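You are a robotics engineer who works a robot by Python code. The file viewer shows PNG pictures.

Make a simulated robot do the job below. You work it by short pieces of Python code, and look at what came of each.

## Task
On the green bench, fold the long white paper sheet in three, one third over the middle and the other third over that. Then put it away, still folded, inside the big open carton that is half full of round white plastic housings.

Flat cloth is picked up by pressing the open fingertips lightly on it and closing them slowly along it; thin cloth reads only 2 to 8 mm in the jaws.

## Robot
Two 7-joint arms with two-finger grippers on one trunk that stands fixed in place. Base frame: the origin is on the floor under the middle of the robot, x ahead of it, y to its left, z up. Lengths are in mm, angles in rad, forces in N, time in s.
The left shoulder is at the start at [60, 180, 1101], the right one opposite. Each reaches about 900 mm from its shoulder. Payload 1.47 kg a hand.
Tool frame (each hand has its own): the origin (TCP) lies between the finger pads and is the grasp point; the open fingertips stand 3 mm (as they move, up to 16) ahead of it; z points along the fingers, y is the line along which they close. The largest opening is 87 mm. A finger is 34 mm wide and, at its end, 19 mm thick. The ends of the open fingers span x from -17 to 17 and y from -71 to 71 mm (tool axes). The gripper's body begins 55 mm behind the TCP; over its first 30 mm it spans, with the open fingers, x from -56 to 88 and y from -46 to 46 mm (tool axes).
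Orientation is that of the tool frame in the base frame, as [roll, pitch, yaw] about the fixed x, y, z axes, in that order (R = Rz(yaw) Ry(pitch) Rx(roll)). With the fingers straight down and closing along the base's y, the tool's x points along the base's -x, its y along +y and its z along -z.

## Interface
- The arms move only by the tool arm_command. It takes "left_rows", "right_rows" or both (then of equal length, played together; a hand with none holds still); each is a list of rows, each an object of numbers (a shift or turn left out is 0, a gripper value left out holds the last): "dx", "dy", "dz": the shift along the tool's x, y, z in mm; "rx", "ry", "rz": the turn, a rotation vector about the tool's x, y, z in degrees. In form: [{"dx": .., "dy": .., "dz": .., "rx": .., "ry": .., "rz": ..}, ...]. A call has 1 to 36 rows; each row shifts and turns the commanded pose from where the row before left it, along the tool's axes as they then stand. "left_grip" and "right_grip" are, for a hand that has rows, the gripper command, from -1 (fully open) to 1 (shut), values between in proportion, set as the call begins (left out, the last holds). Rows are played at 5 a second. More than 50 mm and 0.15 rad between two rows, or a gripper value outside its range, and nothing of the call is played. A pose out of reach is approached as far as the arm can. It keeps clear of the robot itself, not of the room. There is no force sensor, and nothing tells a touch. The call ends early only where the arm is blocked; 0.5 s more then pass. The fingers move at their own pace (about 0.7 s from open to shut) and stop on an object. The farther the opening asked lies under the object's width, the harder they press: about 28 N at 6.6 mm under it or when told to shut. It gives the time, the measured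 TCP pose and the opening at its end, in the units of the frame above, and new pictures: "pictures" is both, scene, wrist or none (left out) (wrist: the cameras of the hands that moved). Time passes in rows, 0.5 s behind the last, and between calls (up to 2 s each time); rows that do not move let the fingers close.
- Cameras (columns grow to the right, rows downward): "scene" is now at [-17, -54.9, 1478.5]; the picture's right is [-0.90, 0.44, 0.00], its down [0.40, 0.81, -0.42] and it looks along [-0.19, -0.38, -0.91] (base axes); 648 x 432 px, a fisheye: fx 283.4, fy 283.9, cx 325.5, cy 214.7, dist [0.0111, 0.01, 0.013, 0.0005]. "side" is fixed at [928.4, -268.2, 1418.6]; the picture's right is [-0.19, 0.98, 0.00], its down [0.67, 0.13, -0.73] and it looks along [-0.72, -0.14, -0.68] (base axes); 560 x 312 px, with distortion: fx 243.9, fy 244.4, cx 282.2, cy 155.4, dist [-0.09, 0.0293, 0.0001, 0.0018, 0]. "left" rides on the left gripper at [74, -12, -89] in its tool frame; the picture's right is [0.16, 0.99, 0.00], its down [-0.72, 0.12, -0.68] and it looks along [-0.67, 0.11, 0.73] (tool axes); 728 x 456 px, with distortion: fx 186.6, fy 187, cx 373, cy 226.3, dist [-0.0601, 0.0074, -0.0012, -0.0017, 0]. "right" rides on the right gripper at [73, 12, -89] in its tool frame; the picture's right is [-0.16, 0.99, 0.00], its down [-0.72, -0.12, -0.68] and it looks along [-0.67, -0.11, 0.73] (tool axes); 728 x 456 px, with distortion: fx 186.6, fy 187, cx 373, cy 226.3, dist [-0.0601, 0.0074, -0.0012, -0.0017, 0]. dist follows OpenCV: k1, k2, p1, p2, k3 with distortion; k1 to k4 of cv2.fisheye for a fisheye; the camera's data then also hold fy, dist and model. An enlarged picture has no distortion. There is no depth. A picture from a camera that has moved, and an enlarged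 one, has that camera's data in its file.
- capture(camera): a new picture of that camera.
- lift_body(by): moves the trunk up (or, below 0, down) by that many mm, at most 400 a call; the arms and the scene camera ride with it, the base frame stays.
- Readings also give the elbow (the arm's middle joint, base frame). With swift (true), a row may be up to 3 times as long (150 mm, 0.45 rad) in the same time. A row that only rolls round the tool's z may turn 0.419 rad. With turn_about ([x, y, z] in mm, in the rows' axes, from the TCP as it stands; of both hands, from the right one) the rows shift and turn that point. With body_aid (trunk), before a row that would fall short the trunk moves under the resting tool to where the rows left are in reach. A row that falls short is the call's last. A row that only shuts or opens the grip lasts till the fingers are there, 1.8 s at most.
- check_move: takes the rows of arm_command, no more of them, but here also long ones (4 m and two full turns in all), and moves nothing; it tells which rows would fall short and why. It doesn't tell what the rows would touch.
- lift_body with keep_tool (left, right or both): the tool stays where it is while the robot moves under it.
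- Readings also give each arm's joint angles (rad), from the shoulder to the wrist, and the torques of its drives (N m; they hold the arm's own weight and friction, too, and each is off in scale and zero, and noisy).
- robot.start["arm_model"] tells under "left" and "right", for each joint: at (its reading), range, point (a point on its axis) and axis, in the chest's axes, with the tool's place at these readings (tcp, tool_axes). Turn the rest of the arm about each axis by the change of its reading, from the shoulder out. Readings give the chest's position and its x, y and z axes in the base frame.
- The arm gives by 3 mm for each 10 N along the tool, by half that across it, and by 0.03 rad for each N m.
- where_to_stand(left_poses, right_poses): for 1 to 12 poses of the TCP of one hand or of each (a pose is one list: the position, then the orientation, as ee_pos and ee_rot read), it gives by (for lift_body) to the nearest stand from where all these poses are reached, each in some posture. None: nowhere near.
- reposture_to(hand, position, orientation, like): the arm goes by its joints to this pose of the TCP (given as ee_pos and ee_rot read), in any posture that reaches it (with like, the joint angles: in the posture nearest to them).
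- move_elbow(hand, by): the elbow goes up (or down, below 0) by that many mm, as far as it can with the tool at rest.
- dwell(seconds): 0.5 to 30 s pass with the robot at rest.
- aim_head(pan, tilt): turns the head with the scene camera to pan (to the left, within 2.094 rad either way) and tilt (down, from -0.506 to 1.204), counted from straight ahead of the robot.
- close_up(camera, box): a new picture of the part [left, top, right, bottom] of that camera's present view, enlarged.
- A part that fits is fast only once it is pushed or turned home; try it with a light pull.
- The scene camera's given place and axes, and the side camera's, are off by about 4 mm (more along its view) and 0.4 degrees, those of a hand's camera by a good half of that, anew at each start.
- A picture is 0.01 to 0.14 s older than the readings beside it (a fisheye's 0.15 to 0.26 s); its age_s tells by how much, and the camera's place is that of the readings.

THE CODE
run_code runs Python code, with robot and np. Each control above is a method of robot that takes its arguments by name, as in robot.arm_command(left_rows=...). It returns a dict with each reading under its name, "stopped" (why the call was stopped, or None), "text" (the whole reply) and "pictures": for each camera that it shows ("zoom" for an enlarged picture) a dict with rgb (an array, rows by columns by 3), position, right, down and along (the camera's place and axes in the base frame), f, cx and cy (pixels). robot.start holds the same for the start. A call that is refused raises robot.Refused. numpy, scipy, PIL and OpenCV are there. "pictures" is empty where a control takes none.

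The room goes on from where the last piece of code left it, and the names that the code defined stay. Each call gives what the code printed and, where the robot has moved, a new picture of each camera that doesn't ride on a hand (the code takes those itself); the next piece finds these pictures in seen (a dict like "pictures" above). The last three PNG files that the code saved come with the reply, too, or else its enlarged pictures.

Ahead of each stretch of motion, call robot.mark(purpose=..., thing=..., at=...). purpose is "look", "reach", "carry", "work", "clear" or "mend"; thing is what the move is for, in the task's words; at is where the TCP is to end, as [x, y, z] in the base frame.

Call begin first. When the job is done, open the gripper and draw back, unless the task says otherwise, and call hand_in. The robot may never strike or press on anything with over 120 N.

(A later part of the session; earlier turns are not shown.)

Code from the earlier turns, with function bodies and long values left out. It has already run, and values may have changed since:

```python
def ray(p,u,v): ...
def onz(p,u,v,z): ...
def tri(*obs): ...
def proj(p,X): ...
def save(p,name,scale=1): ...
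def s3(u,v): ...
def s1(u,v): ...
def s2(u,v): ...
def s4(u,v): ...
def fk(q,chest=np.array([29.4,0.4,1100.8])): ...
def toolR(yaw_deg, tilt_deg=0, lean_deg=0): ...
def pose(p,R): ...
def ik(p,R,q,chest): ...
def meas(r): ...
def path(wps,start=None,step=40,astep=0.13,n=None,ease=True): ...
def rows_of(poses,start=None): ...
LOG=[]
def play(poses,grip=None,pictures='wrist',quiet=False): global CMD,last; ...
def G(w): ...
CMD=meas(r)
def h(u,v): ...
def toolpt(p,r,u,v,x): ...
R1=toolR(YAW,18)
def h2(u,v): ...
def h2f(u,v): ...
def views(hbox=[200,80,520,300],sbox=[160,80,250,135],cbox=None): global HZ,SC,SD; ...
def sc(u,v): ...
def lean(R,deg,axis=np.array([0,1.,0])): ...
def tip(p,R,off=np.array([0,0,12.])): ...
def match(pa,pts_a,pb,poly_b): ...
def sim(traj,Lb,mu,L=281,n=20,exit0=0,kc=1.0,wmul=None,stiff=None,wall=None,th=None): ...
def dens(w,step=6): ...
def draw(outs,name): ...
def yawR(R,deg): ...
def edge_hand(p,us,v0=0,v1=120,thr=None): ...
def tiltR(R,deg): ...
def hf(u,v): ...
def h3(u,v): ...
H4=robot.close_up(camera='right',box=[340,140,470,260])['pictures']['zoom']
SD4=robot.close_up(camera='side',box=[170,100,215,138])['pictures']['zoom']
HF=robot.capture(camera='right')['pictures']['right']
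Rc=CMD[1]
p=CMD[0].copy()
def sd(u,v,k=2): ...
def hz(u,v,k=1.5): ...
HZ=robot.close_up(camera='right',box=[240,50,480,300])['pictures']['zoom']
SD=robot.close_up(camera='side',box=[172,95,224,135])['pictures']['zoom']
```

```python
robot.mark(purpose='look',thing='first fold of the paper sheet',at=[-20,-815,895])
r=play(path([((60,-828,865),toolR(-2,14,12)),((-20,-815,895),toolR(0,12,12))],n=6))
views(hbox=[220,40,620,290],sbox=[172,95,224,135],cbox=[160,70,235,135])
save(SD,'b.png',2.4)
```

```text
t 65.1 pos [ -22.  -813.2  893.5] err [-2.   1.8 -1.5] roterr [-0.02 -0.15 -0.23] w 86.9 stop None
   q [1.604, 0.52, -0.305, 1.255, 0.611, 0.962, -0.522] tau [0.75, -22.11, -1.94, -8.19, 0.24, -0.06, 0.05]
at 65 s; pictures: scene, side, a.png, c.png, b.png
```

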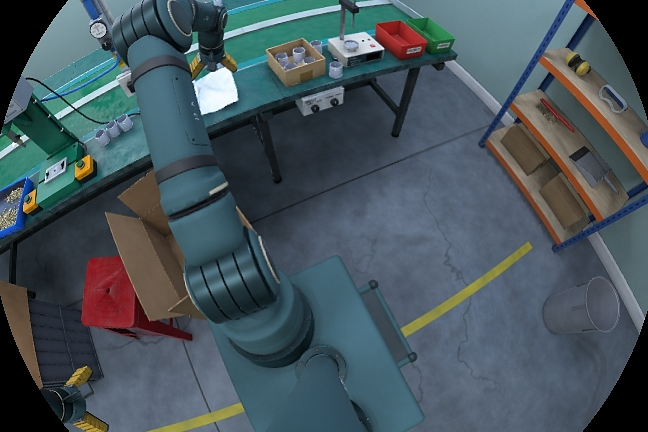

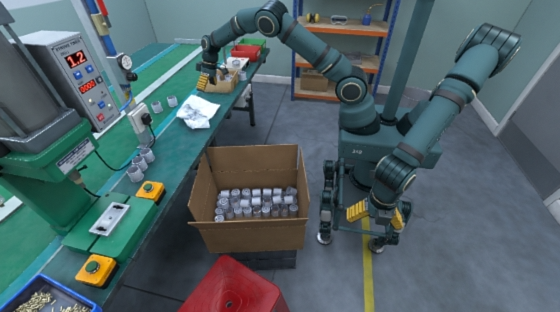

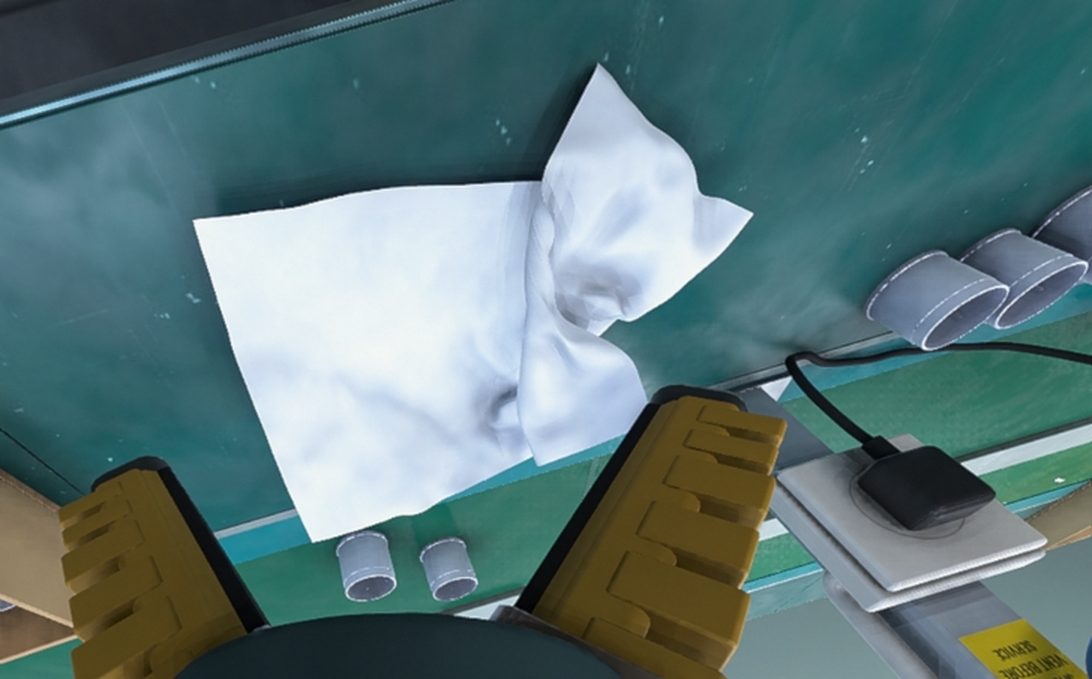

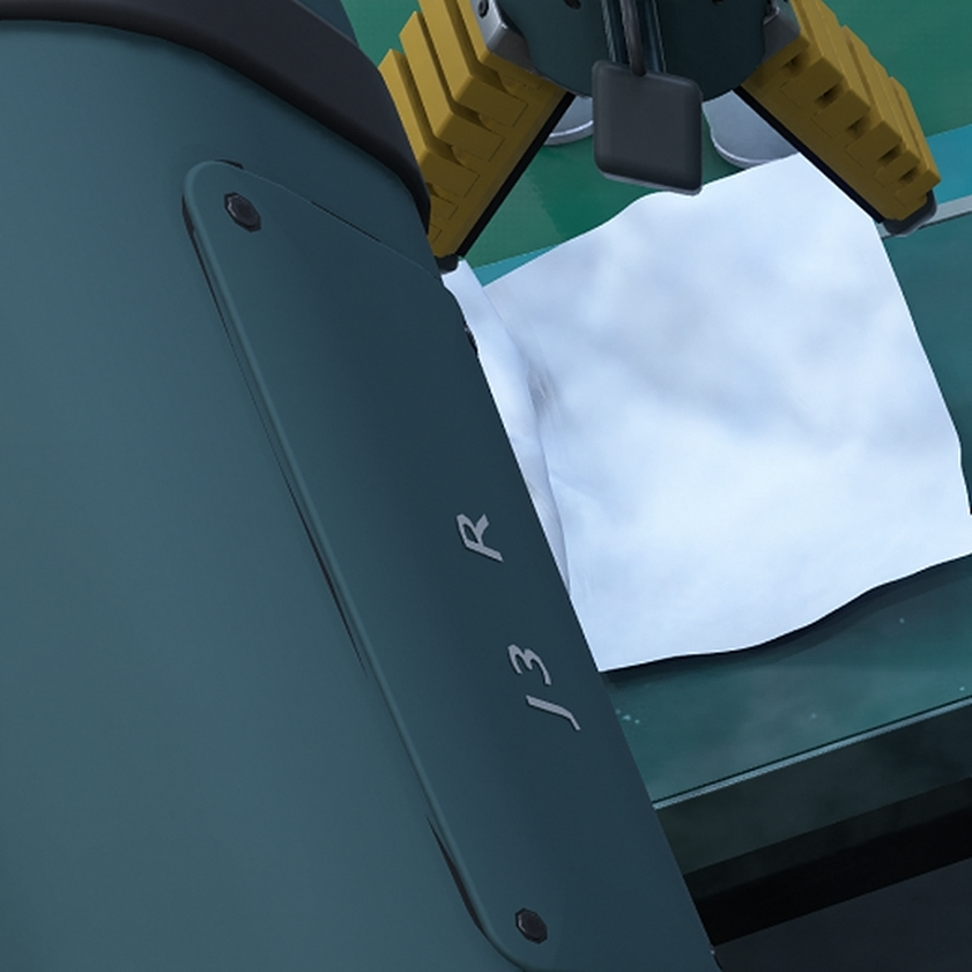

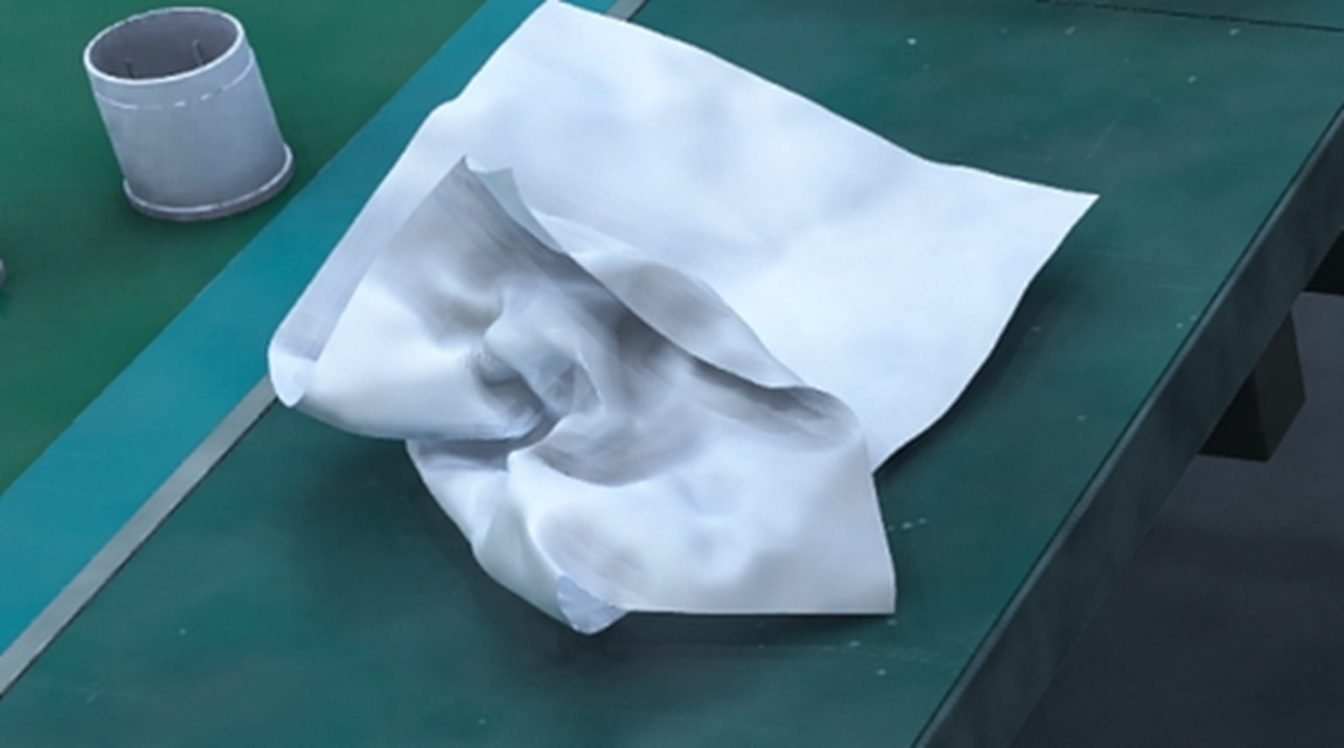

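```python
def sd(u,v,k=2.4): return (SD,u/k,v/k)
for n,a,b in [('FF',(193,220),(1099,196)),('FB',(312,542),(552,0)),('NF',(599,63),(894,613)),('ffold',(753,214),(590,633)),('ffold2',(753,214),(557,590)),('NB',(537,466),(466,157)),('NB2',(537,466),(511,169)),('notch',(600,335),(410,440)),('dent',(632,320),(508,455)),('bedge',(440,505),(440,108))]:
    print(n,tri(hz(*a),sd(*b)))
hp=np.array([(599,63),(570,115),(545,170),(535,215),(525,280),(522,350),(518,410),(537,466)])/1.5
sp=np.array([(894,613),(880,490),(860,420),(810,385),(720,300),(640,255),(540,215),(511,169)])/2.4
for a,o in zip(sp,match(SD,sp,HZ,hp)): print('end edge',a*2.4,o)
hp=np.array([(193,220),(280,207),(380,187),(470,185),(540,181)])/1.5
sp=np.array([(1099,196),(1030,280),(990,355),(945,412),(875,472)])/2.4
for a,o in zip(sp,match(SD,sp,HZ,hp)): print('base front',a*2.4,o)
hp=np.array([(312,542),(400,517),(440,505),(530,457)])/1.5
sp=np.array([(552,0),(490,60),(440,108),(380,185),(320,270),(272,345)])/2.4
for a,o in zip(sp,match(SD,sp,HZ,hp)): print('base back',a*2.4,o)
H5=robot.close_up(camera='right',box=[360,60,500,220])['pictures']['zoom'];save(H5,'a.png',2)
S5=robot.close_up(camera='side',box=[178,106,212,134])['pictures']['zoom'];save(S5,'b.png',2.4)
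```

```text
FF (array([ -67.8, -781.8,  773.5]), [2.0, 2.0])
FB (array([ -80.6, -940.2,  812.1]), [2.0, 2.0])
NF (array([  96.6, -776.4,  750.3]), [2.1, 2.1])
ffold (array([ 157.2, -826.2,  785.6]), [8.2, 8.2])
ffold2 (array([ 154.2, -828.7,  792.2]), [2.6, 2.6])
NB (array([  43.4, -894.6,  839.1]), [2.1, 2.1])
NB2 (array([  41.7, -886.6,  839.6]), [6.5, 6.5])
notch (array([ 102.6, -885.7,  786.8]), [7.5, 7.5])
dent (array([ 107.6, -863.2,  795.2]), [1.8, 1.8])
bedge (array([  -3.1, -929.9,  821.7]), [0.7, 0.7])
end edge [894. 613.] (array([  96.6, -776.4,  750.3]), [2.1, 2.1])
end edge [880. 490.] (array([  78. , -780.8,  774.1]), [0.0, 0.0])
end edge [860. 420.] (array([  65. , -789.2,  785.6]), [0.0, 0.0])
end edge [810. 385.] (array([  57.8, -805.2,  789.5]), [0.0, 0.0])
end edge [720. 300.] (array([  47.6, -830.8,  805.4]), [0.1, 0.1])
end edge [640. 255.] (array([  44.1, -852. ,  814. ]), [0.0, 0.0])
end edge [540. 215.] (array([  41.5, -878.7,  821. ]), [0.1, 0.1])
end edge [511. 169.] (array([  40.9, -883.6,  833.7]), [0.1, 0.1])
base front [1099.  196.] (array([ -67.8, -781.8,  773.5]), [2.0, 2.0])
base front [1030.  280.] (array([ -39.7, -790.6,  762.5]), [0.0, 0.0])
base front [990. 355.] (array([ -19.2, -796.2,  750.6]), [0.0, 0.0])
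base front [945. 412.] (array([   6.2, -799. ,  748.3]), [0.1, 0.1])
base front [875. 472.] (array([  36.9, -805.6,  748.7]), [0.0, 0.0])
base back [552.   0.] (array([ -41.1, -913.1,  834.2]), [0.0, 0.0])
base back [490.  60.] (array([ -12.8, -917.4,  831.3]), [0.0, 0.0])
base back [440. 108.] (array([ 8.000e-01, -9.268e+02,  8.237e+02]), [0.0, 0.0])
base back [380. 185.] (array([  22.3, -936.1,  812.2]), [0.0, 0.0])
base back [320. 270.] (array([  48.4, -942.3,  801.6]), [0.0, 0.0])
base back [272. 345.] (array([  64.5, -952.3,  789.1]), [1.5, 1.5])
at 65 s; pictures: a.png, b.png
```

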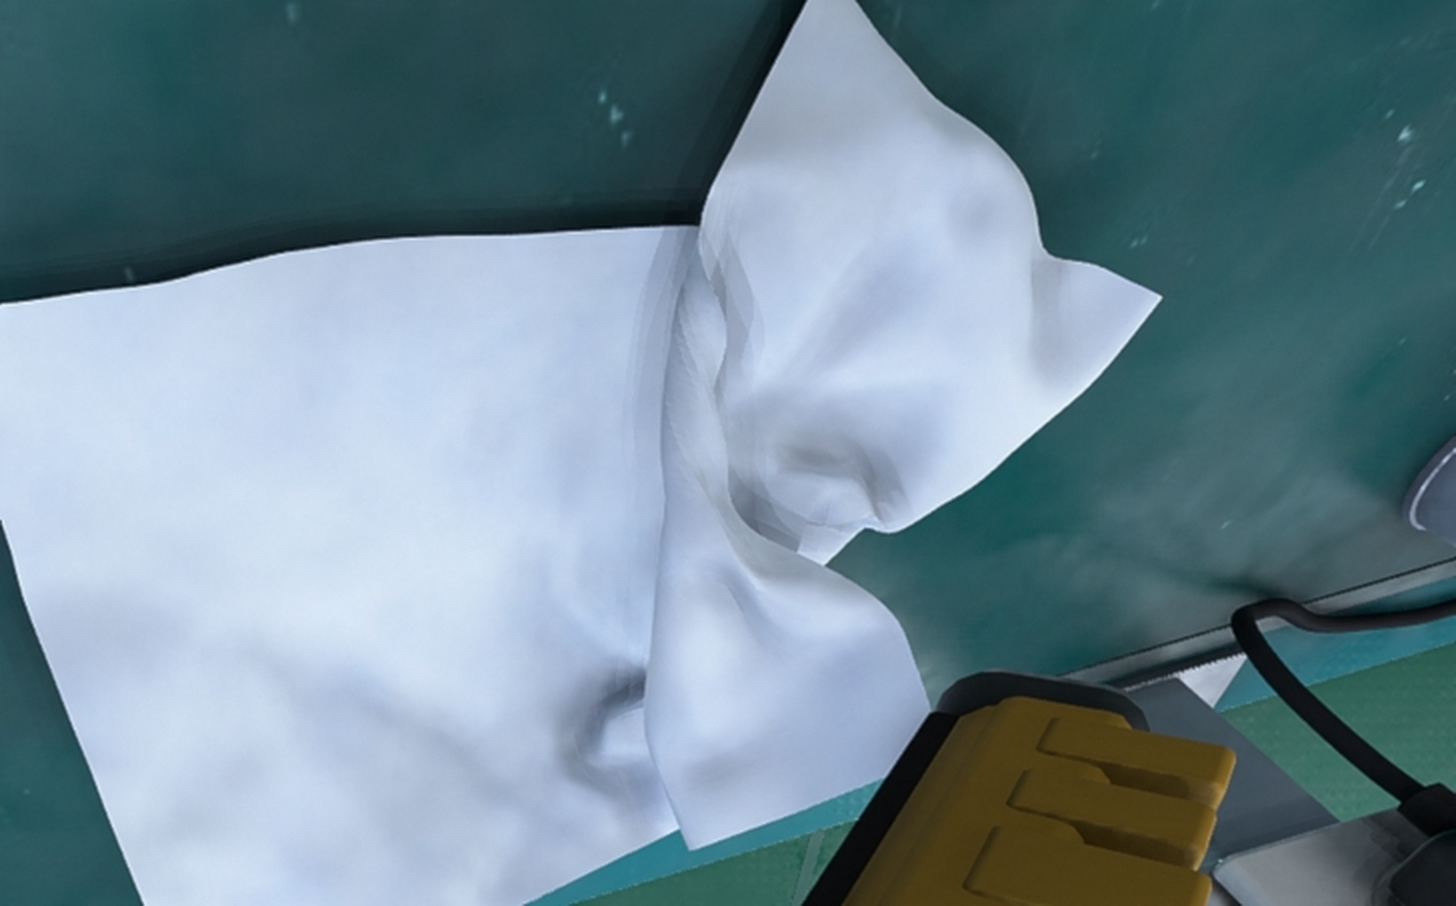

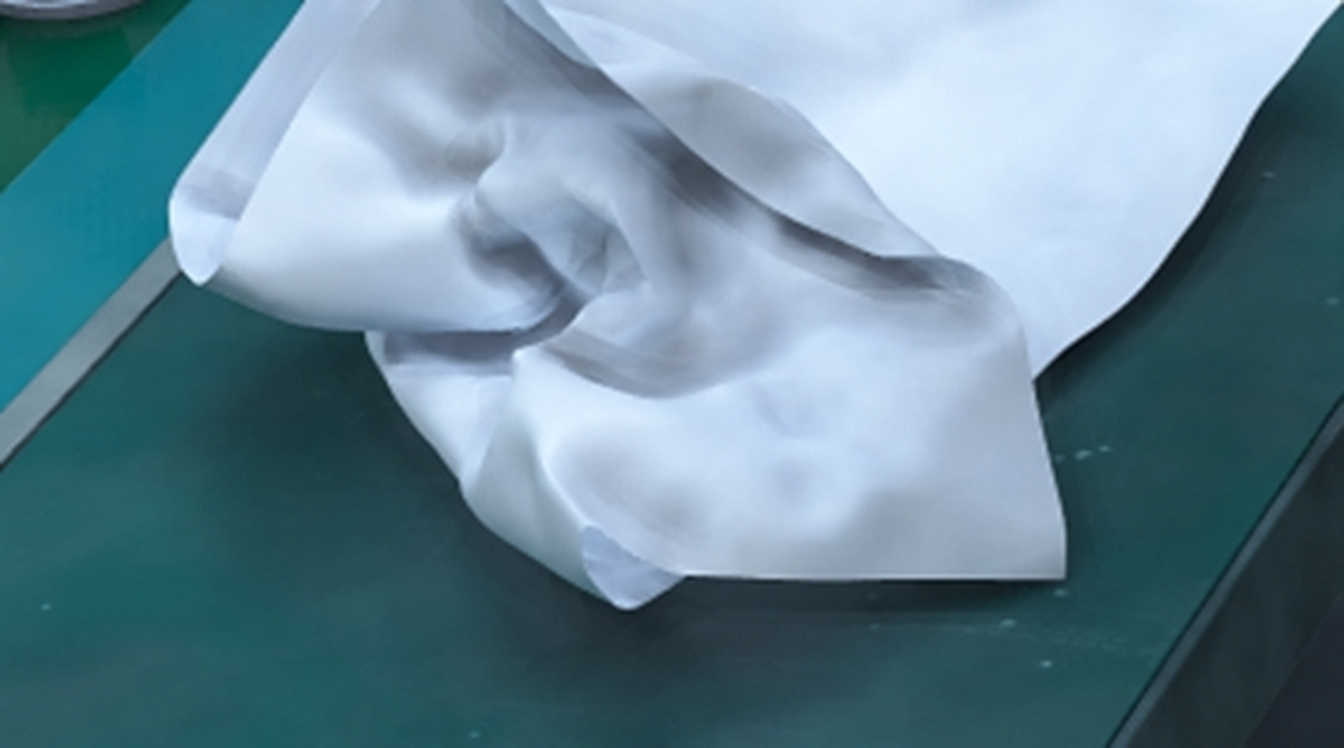

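```python
def tipsfrom(r,p,pts,k):
    return [toolpt(p,r,u/k,v/k,15.5) for u,v in pts]
print('w87',tipsfrom(last,HZ,[(165,458),(92,488),(662,386),(742,398),(60,505),(787,418)],1.5))
r41=[l[1] for l in LOG if abs(l[1]['t']-60.5)<.2][0]
print('w41',tipsfrom(r41,H4,[(175,335),(15,350),(690,255),(815,243),(950,270),(1000,335),(1087,450),(1165,595)],1.8))
for t in (10.9,12.3,13.4):
    rr=[l[1] for l in LOG if abs(l[1]['t']-t)<.2][0];print(t,rr['right_grip_width'])
im=np.concatenate([[l[1] for l in LOG if abs(l[1]['t']-t)<.2][0]['pictures']['right']['rgb'][150:300,270:500] for t in (7.4,8.5,10.3)],1)
im2=np.concatenate([[l[1] for l in LOG if abs(l[1]['t']-t)<.2][0]['pictures']['right']['rgb'][150:300,270:500] for t in (10.9,12.3,13.4)],1)
save(np.concatenate([im,im2],0),'a.png',2)
```

```text
w87 [array([ 15.5, -58.4,   0.8]), array([ 15.5, -73.4,  -8.1]), array([15.5, 60.9,  2.6]), array([15.5, 73.2, -6.2]), array([ 15.5, -78.7, -13.2]), array([ 15.5,  76.9, -14.9])]
w41 [array([ 15.5, -22.4,  15.5]), array([ 15.5, -39. ,  17.1]), array([15.5, 26.8, 16.6]), array([15.5, 37.9, 15.5]), array([15.5, 47.5,  7.8]), array([15.5, 48.1, -2.9]), array([ 15.5,  49.1, -18.2]), array([ 15.5,  48.2, -32.9])]
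10.9 23.5
12.3 14.4
13.4 0.0
at 65 s; pictures: a.png
```

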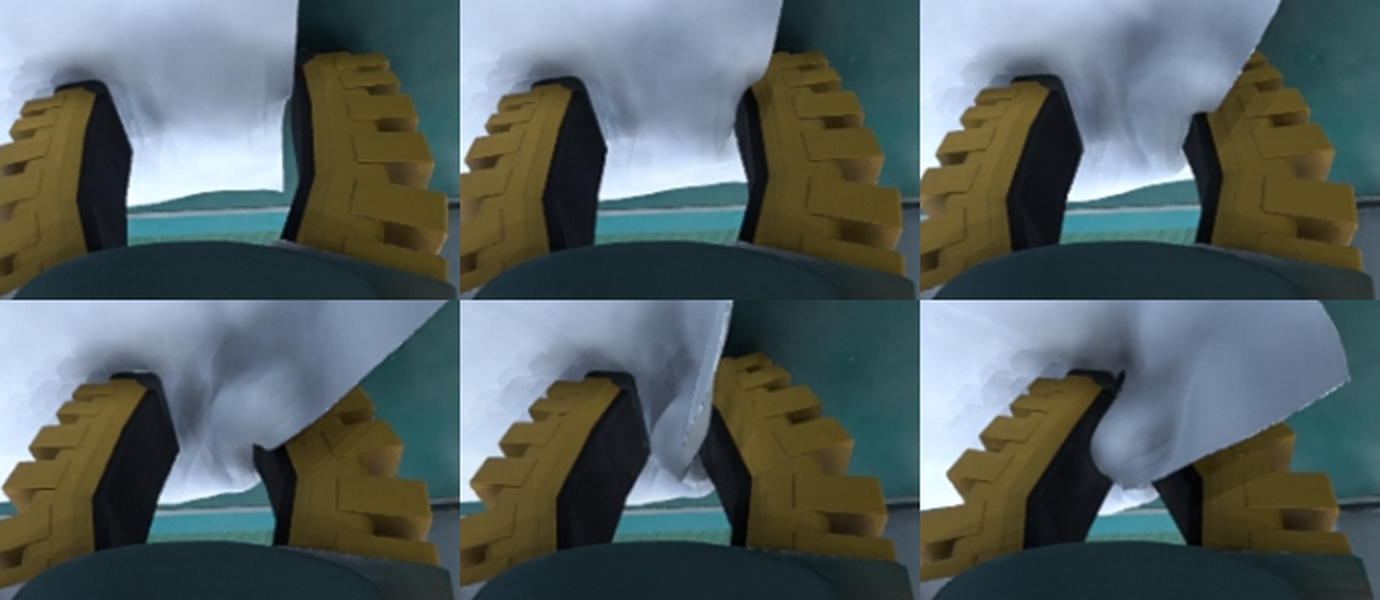

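```python
WT=[0,14,23,41,53,70,87]
def capinfo(w):
    yi=np.interp(w,WT,[0,5,11,23,31,45,59]);yo=np.interp(w,WT,[12,17,23.5,37,44,57,71])
    zi=np.interp(w,WT,[9.5,12,13.5,14.8,14.3,9.5,3.5]);zo=np.interp(w,WT,[13.4,14.3,14.7,14.3,11.5,3.5,-4.5])
    return yi,yo,zi,zo
def drop(R,w):
    yi,yo,zi,zo=capinfo(w)
    return -min((R@np.array([sx*15,sy*y,z]))[2] for sx in(-1,1) for sy in(-1,1) for y,z in((yi,zi),(yo,zo)))
def presspose(xy,R,w,dz=0):
    # xy: place of the tool axis at fingertip level; dz=0 gives about 6 N on one layer
    p=np.array([xy[0],xy[1],0.])-R@np.array([0,0,13.]);p[2]=750+drop(R,w)-1.5+dz
    return p,R
print(presspose((100,-876),R1,53)[0])
robot.mark(purpose='mend',thing='dented first fold of the paper sheet: smooth it out from inside',at=[8,-882,768])
Ra=toolR(-9,20,14)
ps=path([((-12,-860,850),toolR(-5,17,14)),presspose((0,-884),Ra,0,35),presspose((8,-885),Ra,0,8),presspose((8,-885),Ra,0,0)],step=22)
c=robot.check_move(right_rows=rows_of(ps));print(len(ps),c['text'])
if 'every row' in c['text']:
    r=play(ps,grip=G(2))
    views(hbox=[100,0,640,340],sbox=[160,85,240,140])
```

```text
[  99.42008925 -872.02485629  766.7353631 ]
8 every row is in reach
t 67.1 pos [   6.8 -881.2  774.4] err [ 1.  -1.1  5.8] roterr [-0.44  0.32  0.28] w 3.6 stop None
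   q [1.581, 0.805, -0.253, 1.084, 0.75, 0.656, -0.422] tau [0.45, -20.21, -1.95, -5.38, -0.06, -0.05, 0.03]
at 67 s; pictures: scene, side, a.png, b.png
```

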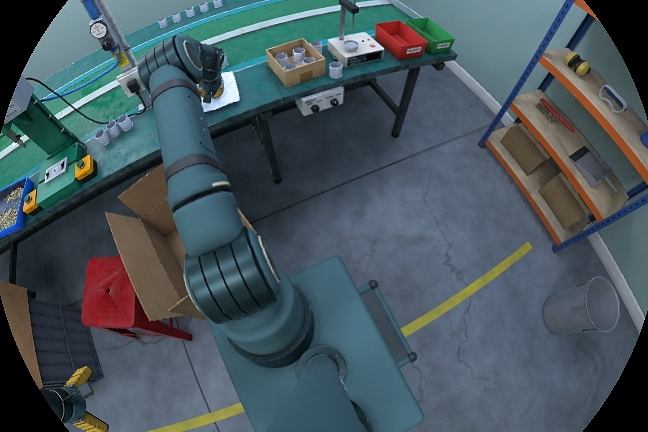

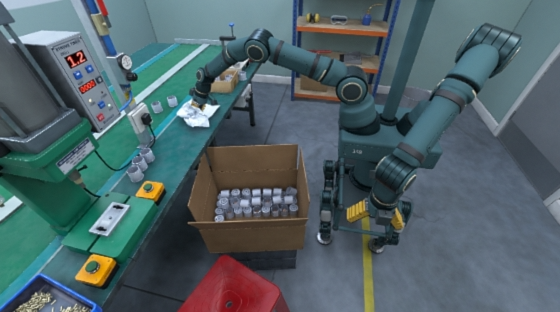

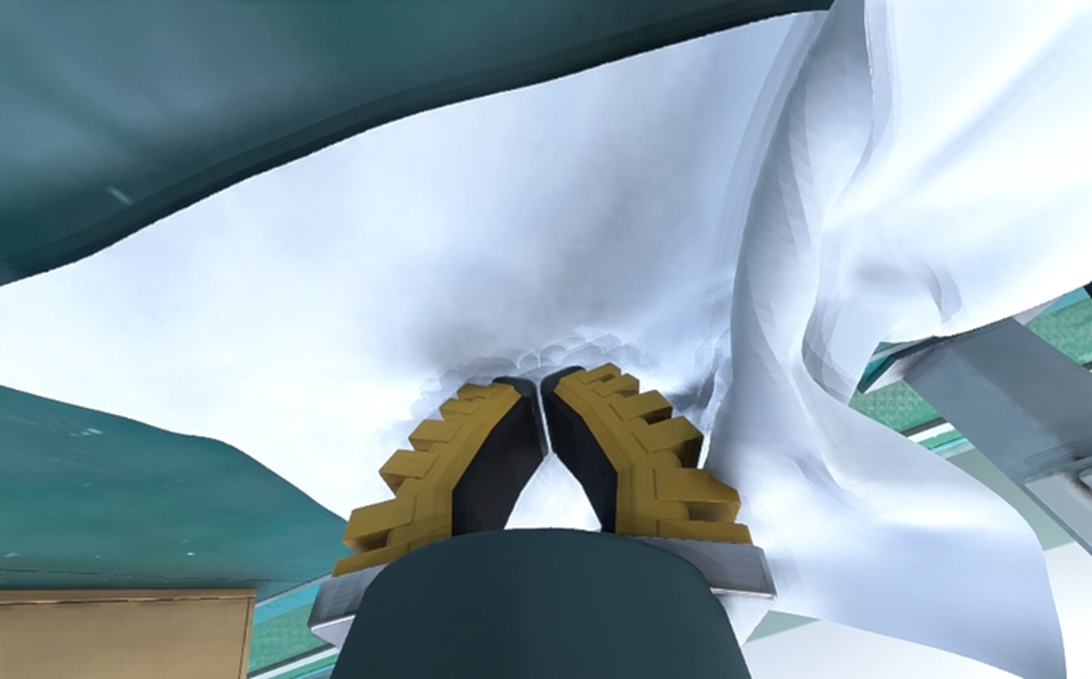

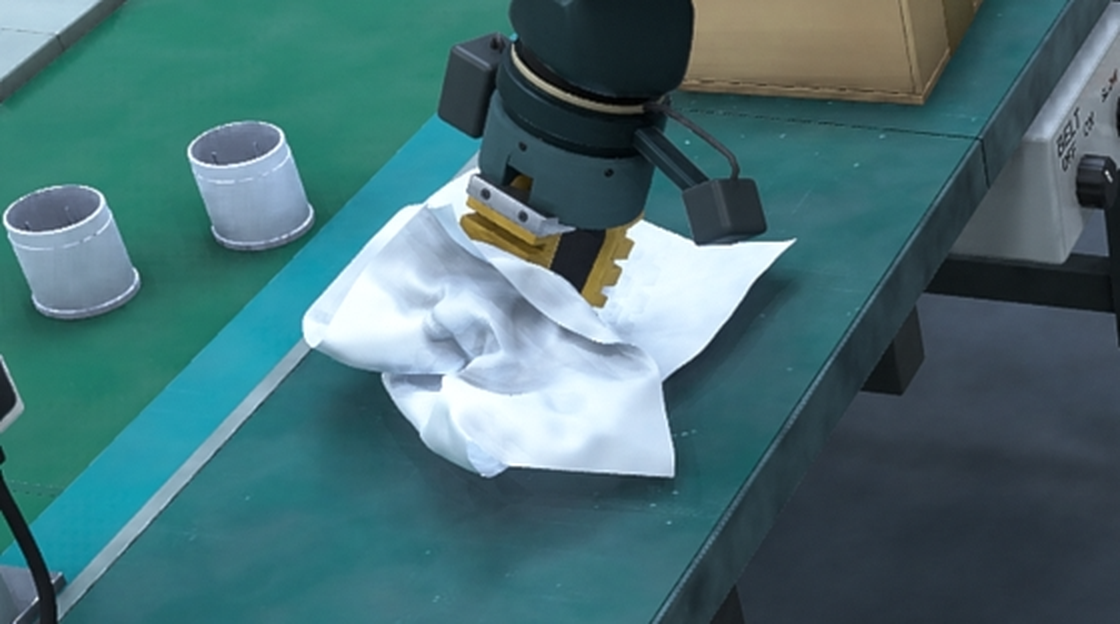

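```python
c=robot.capture(camera='right');print(c['text']);print(CMD[0])
```

```text
taken
[   5.77661461 -880.14616527  768.59882143]
at 67 s; pictures: none, as the robot has not moved
```

```python
print(c['pictures']['right']['position'],last['pictures']['right']['position'])
print(last['text'])
```

```text
[  19.7 -782.7  832.9] [  19.5 -782.6  832.8]
t: 67.1
left_ee_pos: [521.3, -93.5, 833.3]
left_ee_rot: [-3.139, 0.001, -3.141]
left_grip_width: 86.8
left_joint angles: [-0.639, 0.942, -0.166, 1.623, -0.239, 0.777, 0.714]
left_joint torques: [-9.08, -19.43, 2.94, -8.65, -0.12, -0.34, -0.08]
left_elbow: [317.0, 69.6, 1239.5]
right_ee_pos: [6.8, -881.2, 774.4]
right_ee_rot: [2.886, 0.347, 1.332]
right_grip_width: 3.6
right_joint angles: [1.581, 0.805, -0.253, 1.084, 0.75, 0.656, -0.422]
right_joint torques: [0.45, -20.21, -1.95, -5.38, -0.06, -0.05, 0.03]
right_elbow: [45.5, -527.9, 1116.1]
right joints allow a turn about the tool's z of: [3.491, -3.491]
trunk travel left (down, up): [0.0, 230.0]
chest position: [31.1, 0.1, 1003.1]
chest axes: [[1.0, 0.0, 0.0], [0.0, 1.0, -0.001], [0.0, 0.001, 1.0]]
head pan, tilt: [-2.026, 1.134]
at 67 s; pictures: none, as the robot has not moved
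```

```python
def drop(R,w):
    yi,yo,zi,zo=capinfo(w);yr=np.interp(w,[0,41,87],[27,47.5,77]);zr=np.interp(w,[0,41,87],[14,7,-14])
    return -min((R@np.array([sx*15,sy*y,z]))[2] for sx in(-1,1) for sy in(-1,1) for y,z in((yi,zi),(yo,zo),(yr,zr)))
for w,ln in ((22,9),(40,6),(54,5)):
    r=play(path([presspose((8,-885),toolR(-9,20,ln),w,0)],n=2),grip=G(w))
views(hbox=[100,0,640,340],sbox=[160,85,240,140])
```

```text
t 68.2 pos [   9.  -881.6  773.2] err [ 2.2 -1.3  2.5] roterr [ 0.05 -0.21  0.14] w 22.5 stop None
   q [1.517, 0.81, -0.332, 1.075, 0.681, 0.653, -0.344] tau [3.49, -20.4, -4.33, -5.31, -0.53, -0.62, 0.0]
t 69.4 pos [   5.4 -882.3  772.4] err [-2.  -1.9  1.6] roterr [-0.35  0.28  0.12] w 40.2 stop None
   q [1.478, 0.812, -0.38, 1.084, 0.639, 0.632, -0.307] tau [0.98, -22.11, -2.43, -5.9, -0.09, -0.25, 0.07]
t 70.5 pos [   8.1 -882.3  771.6] err [ 0.5 -1.9  2.1] roterr [-0.32  0.24  0.28] w 53.5 stop None
   q [1.464, 0.817, -0.396, 1.08, 0.625, 0.632, -0.293] tau [0.84, -21.31, -2.62, -5.41, -0.18, -0.18, 0.02]
at 71 s; pictures: scene, side, a.png, b.png
```

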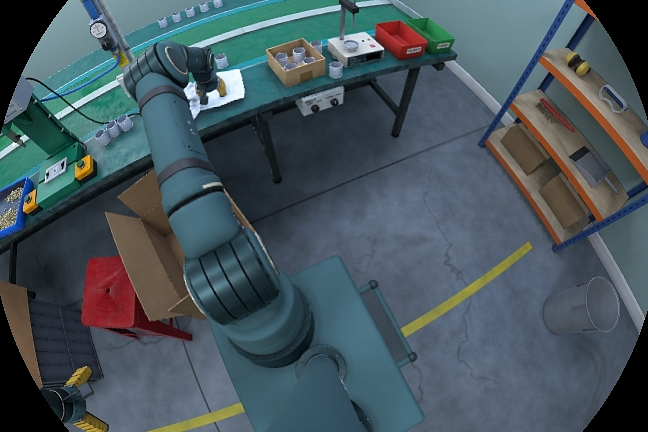

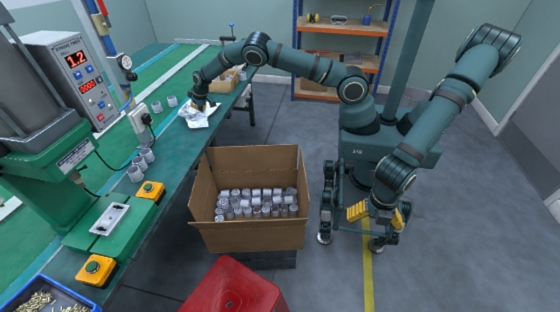

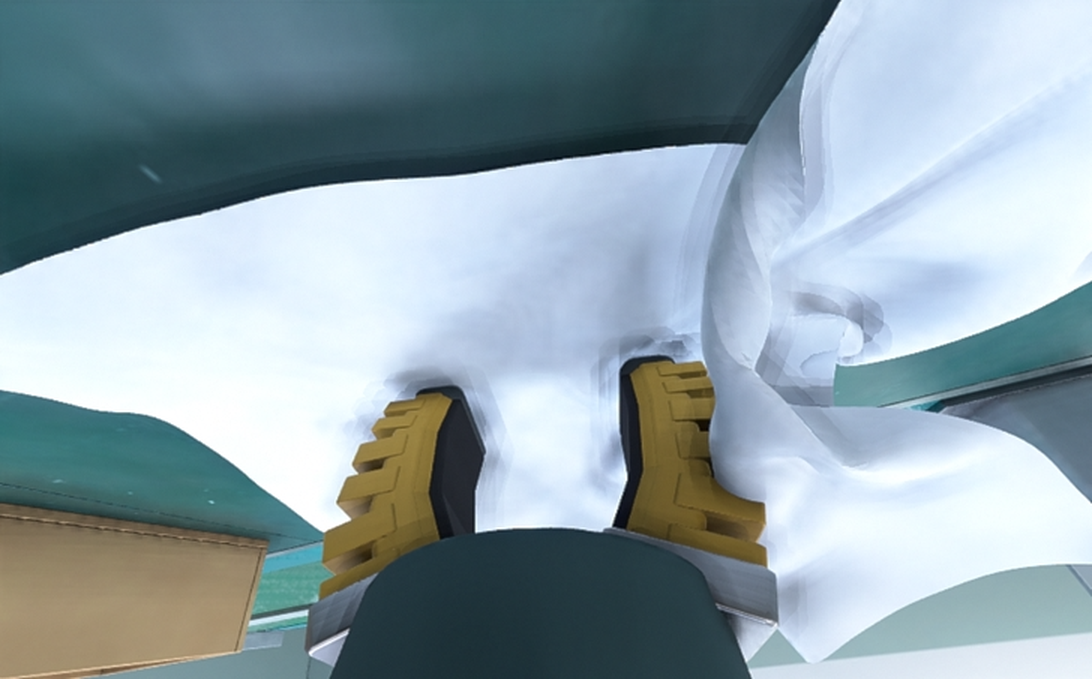

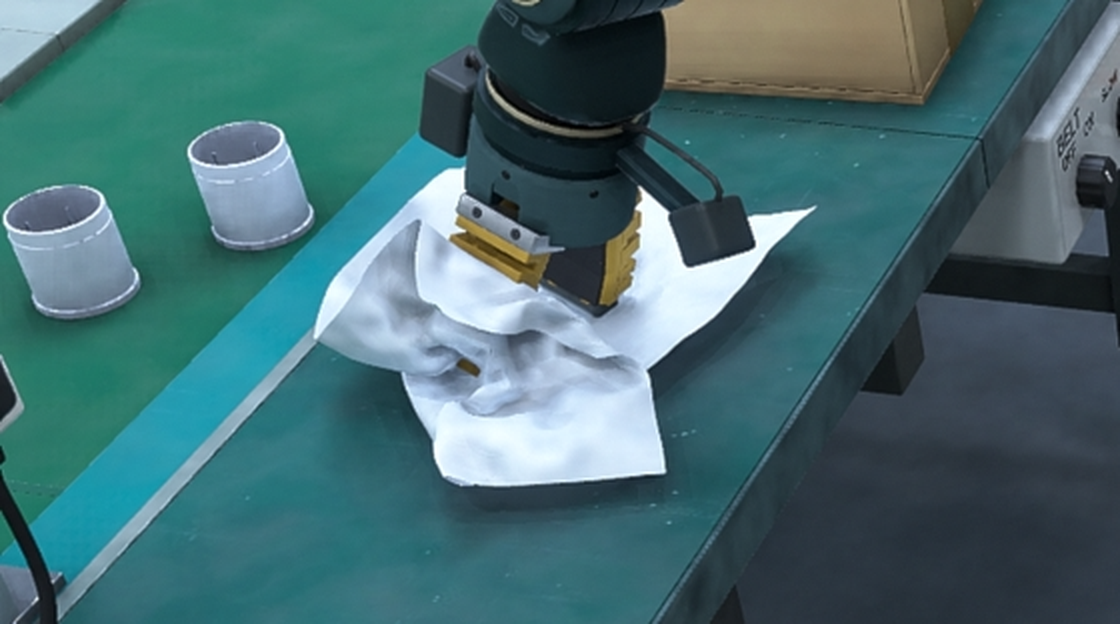

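```python
S5=robot.close_up(camera='side',box=[180,98,218,130])['pictures']['zoom'];save(S5,'b.png',2.4)
H5=robot.close_up(camera='right',box=[380,60,620,330])['pictures']['zoom'];save(H5,'a.png',1.8)
P,R=meas(last)
pts={'rib1':(0,53,5),'rib3':(0,55,-20),'cap':(0,44,11),'rib1 far':(-17,53,5),'rib1 near':(17,53,5)}
for k,v in pts.items(): print(k,(P+R@np.array(v)).round(),(proj(SD,P+R@np.array(v))*2).round())
```

```text
rib1 [  60. -892.  771.] [[444. 367.]]
rib3 [  62. -883.  795.] [[446. 324.]]
cap [  52. -893.  765.] [[455. 368.]]
rib1 far [  58. -908.  777.] [[410. 348.]]
rib1 near [  63. -876.  765.] [[478. 386.]]
at 71 s; pictures: b.png, a.png
```

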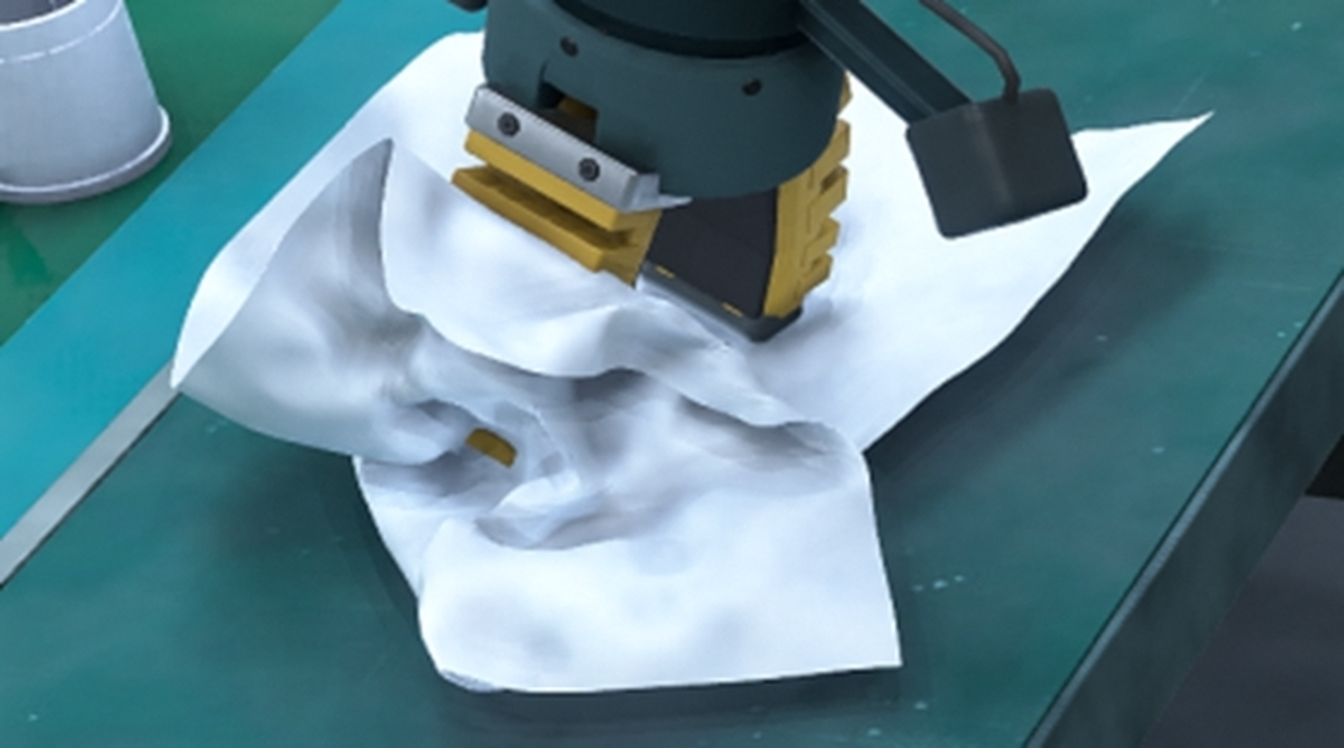

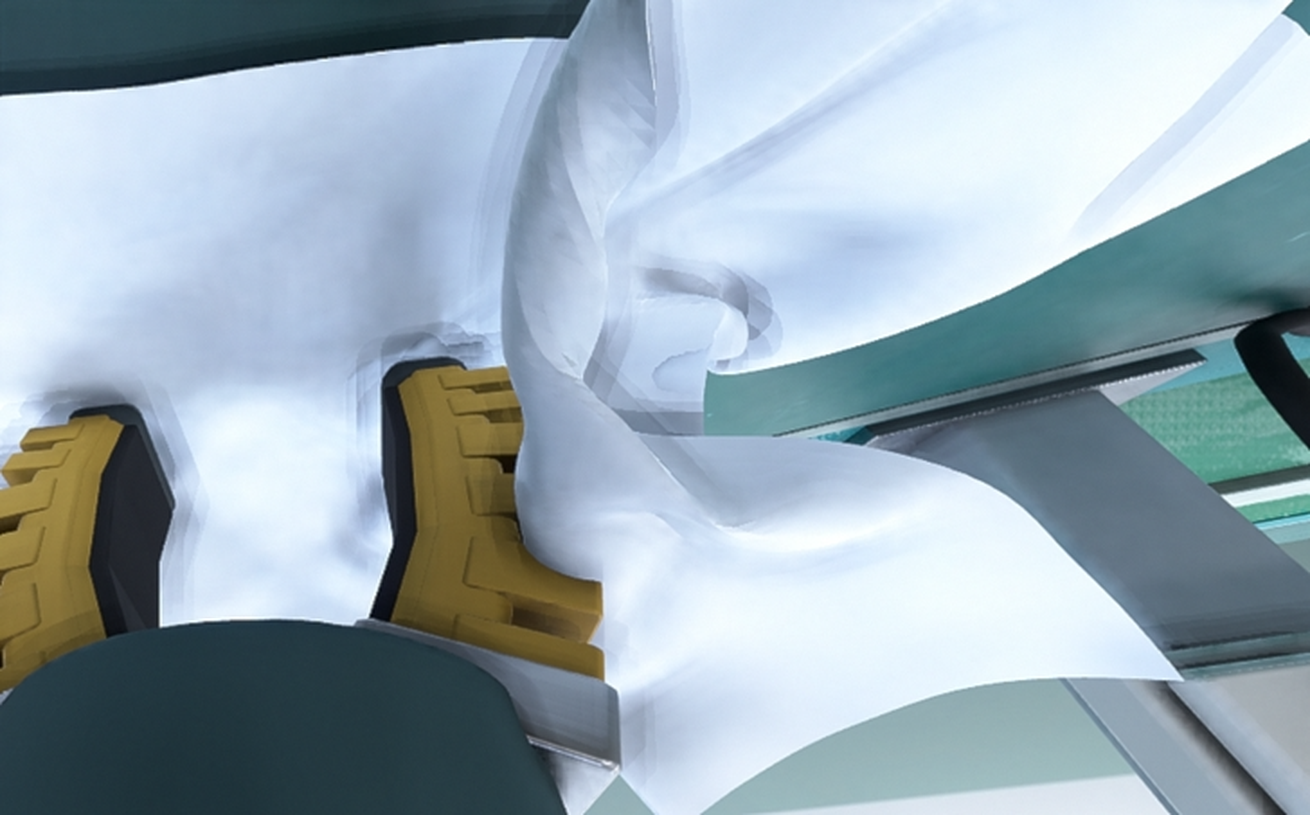

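```python
for w,ln in ((64,4),(74,4)):
    r=play(path([presspose((8,-885),toolR(-9,20,ln),w,0)],n=2),grip=G(w))
views(hbox=[100,0,700,380],sbox=[175,92,230,134])
```

```text
t 72.1 pos [   7.  -882.   769.8] err [-0.9 -1.5  2.9] roterr [-0.1   0.33 -0.13] w 64.5 stop None
   q [1.447, 0.824, -0.421, 1.075, 0.607, 0.634, -0.264] tau [1.01, -20.02, -2.97, -5.64, -0.12, -0.19, 0.06]
t 72.8 pos [   7.9 -882.1  766.3] err [ 0.  -1.6  1.7] roterr [-0.15  0.39  0.02] w 74.6 stop None
   q [1.449, 0.829, -0.417, 1.073, 0.607, 0.628, -0.271] tau [1.75, -18.8, -2.69, -5.07, -0.09, -0.09, 0.0]
at 73 s; pictures: scene, side, a.png, b.png
```

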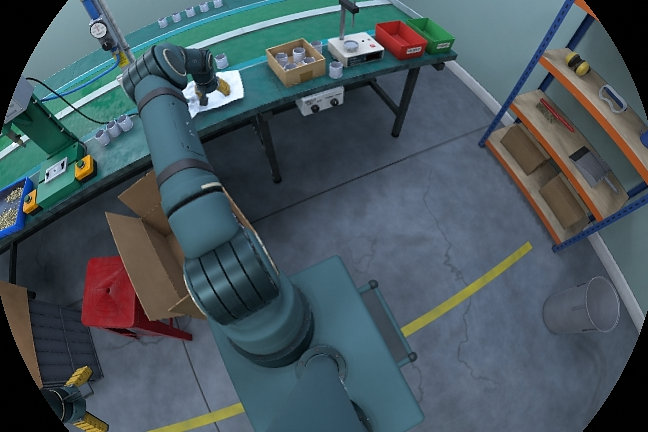

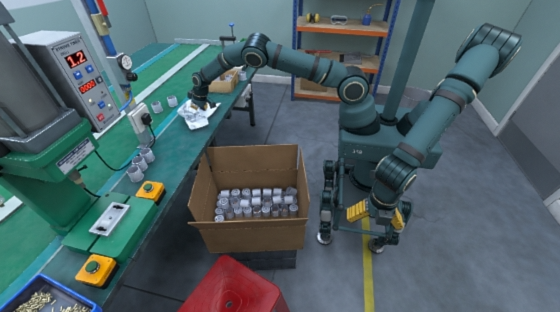

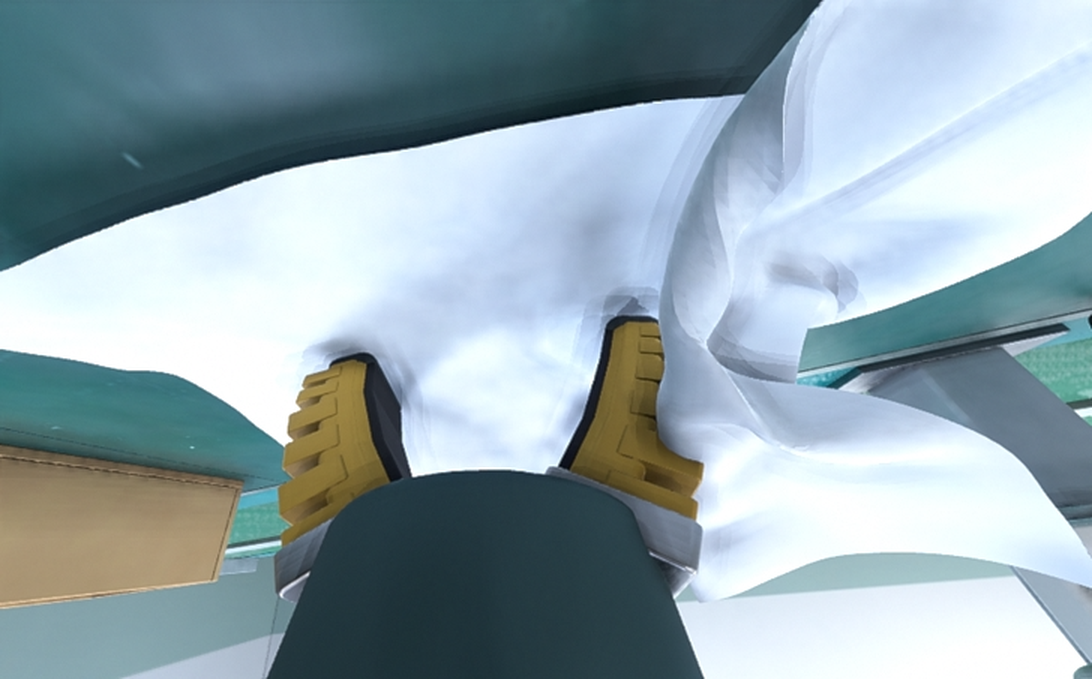

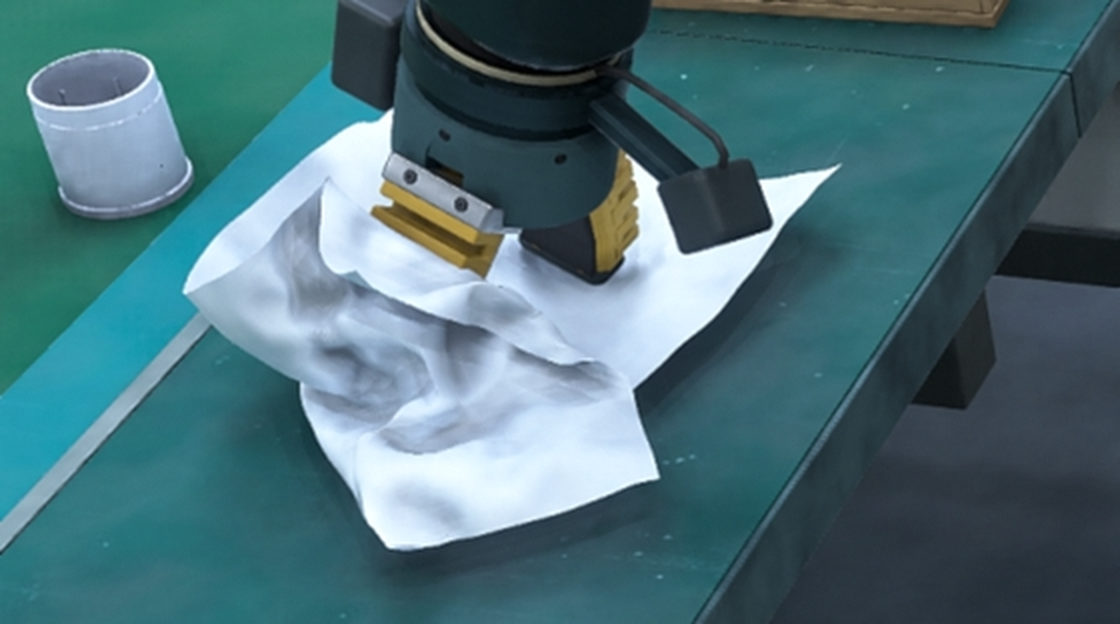

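```python
for w,ln in ((81,4),(87,4)):
    r=play(path([presspose((8,-885),toolR(-9,20,ln),w,0)],n=2),grip=G(w))
views(hbox=[100,0,700,380],sbox=[175,92,230,134],cbox=[170,55,270,135])
```

```text
t 73.9 pos [   7.4 -881.1  765.3] err [-0.5 -0.6  2.6] roterr [0.05 0.52 0.08] w 81.3 stop None
   q [1.45, 0.833, -0.417, 1.07, 0.609, 0.632, -0.269] tau [1.96, -20.17, -2.89, -4.95, -0.08, -0.08, 0.06]
t 74.9 pos [   7.6 -882.3  761.4] err [-0.3 -1.8  0.4] roterr [-0.39  0.38  0.04] w 86.8 stop None
   q [1.452, 0.834, -0.412, 1.077, 0.613, 0.618, -0.274] tau [1.92, -21.13, -2.89, -5.07, 0.04, -0.27, 0.09]
at 75 s; pictures: scene, side, a.png, b.png, c.png
```

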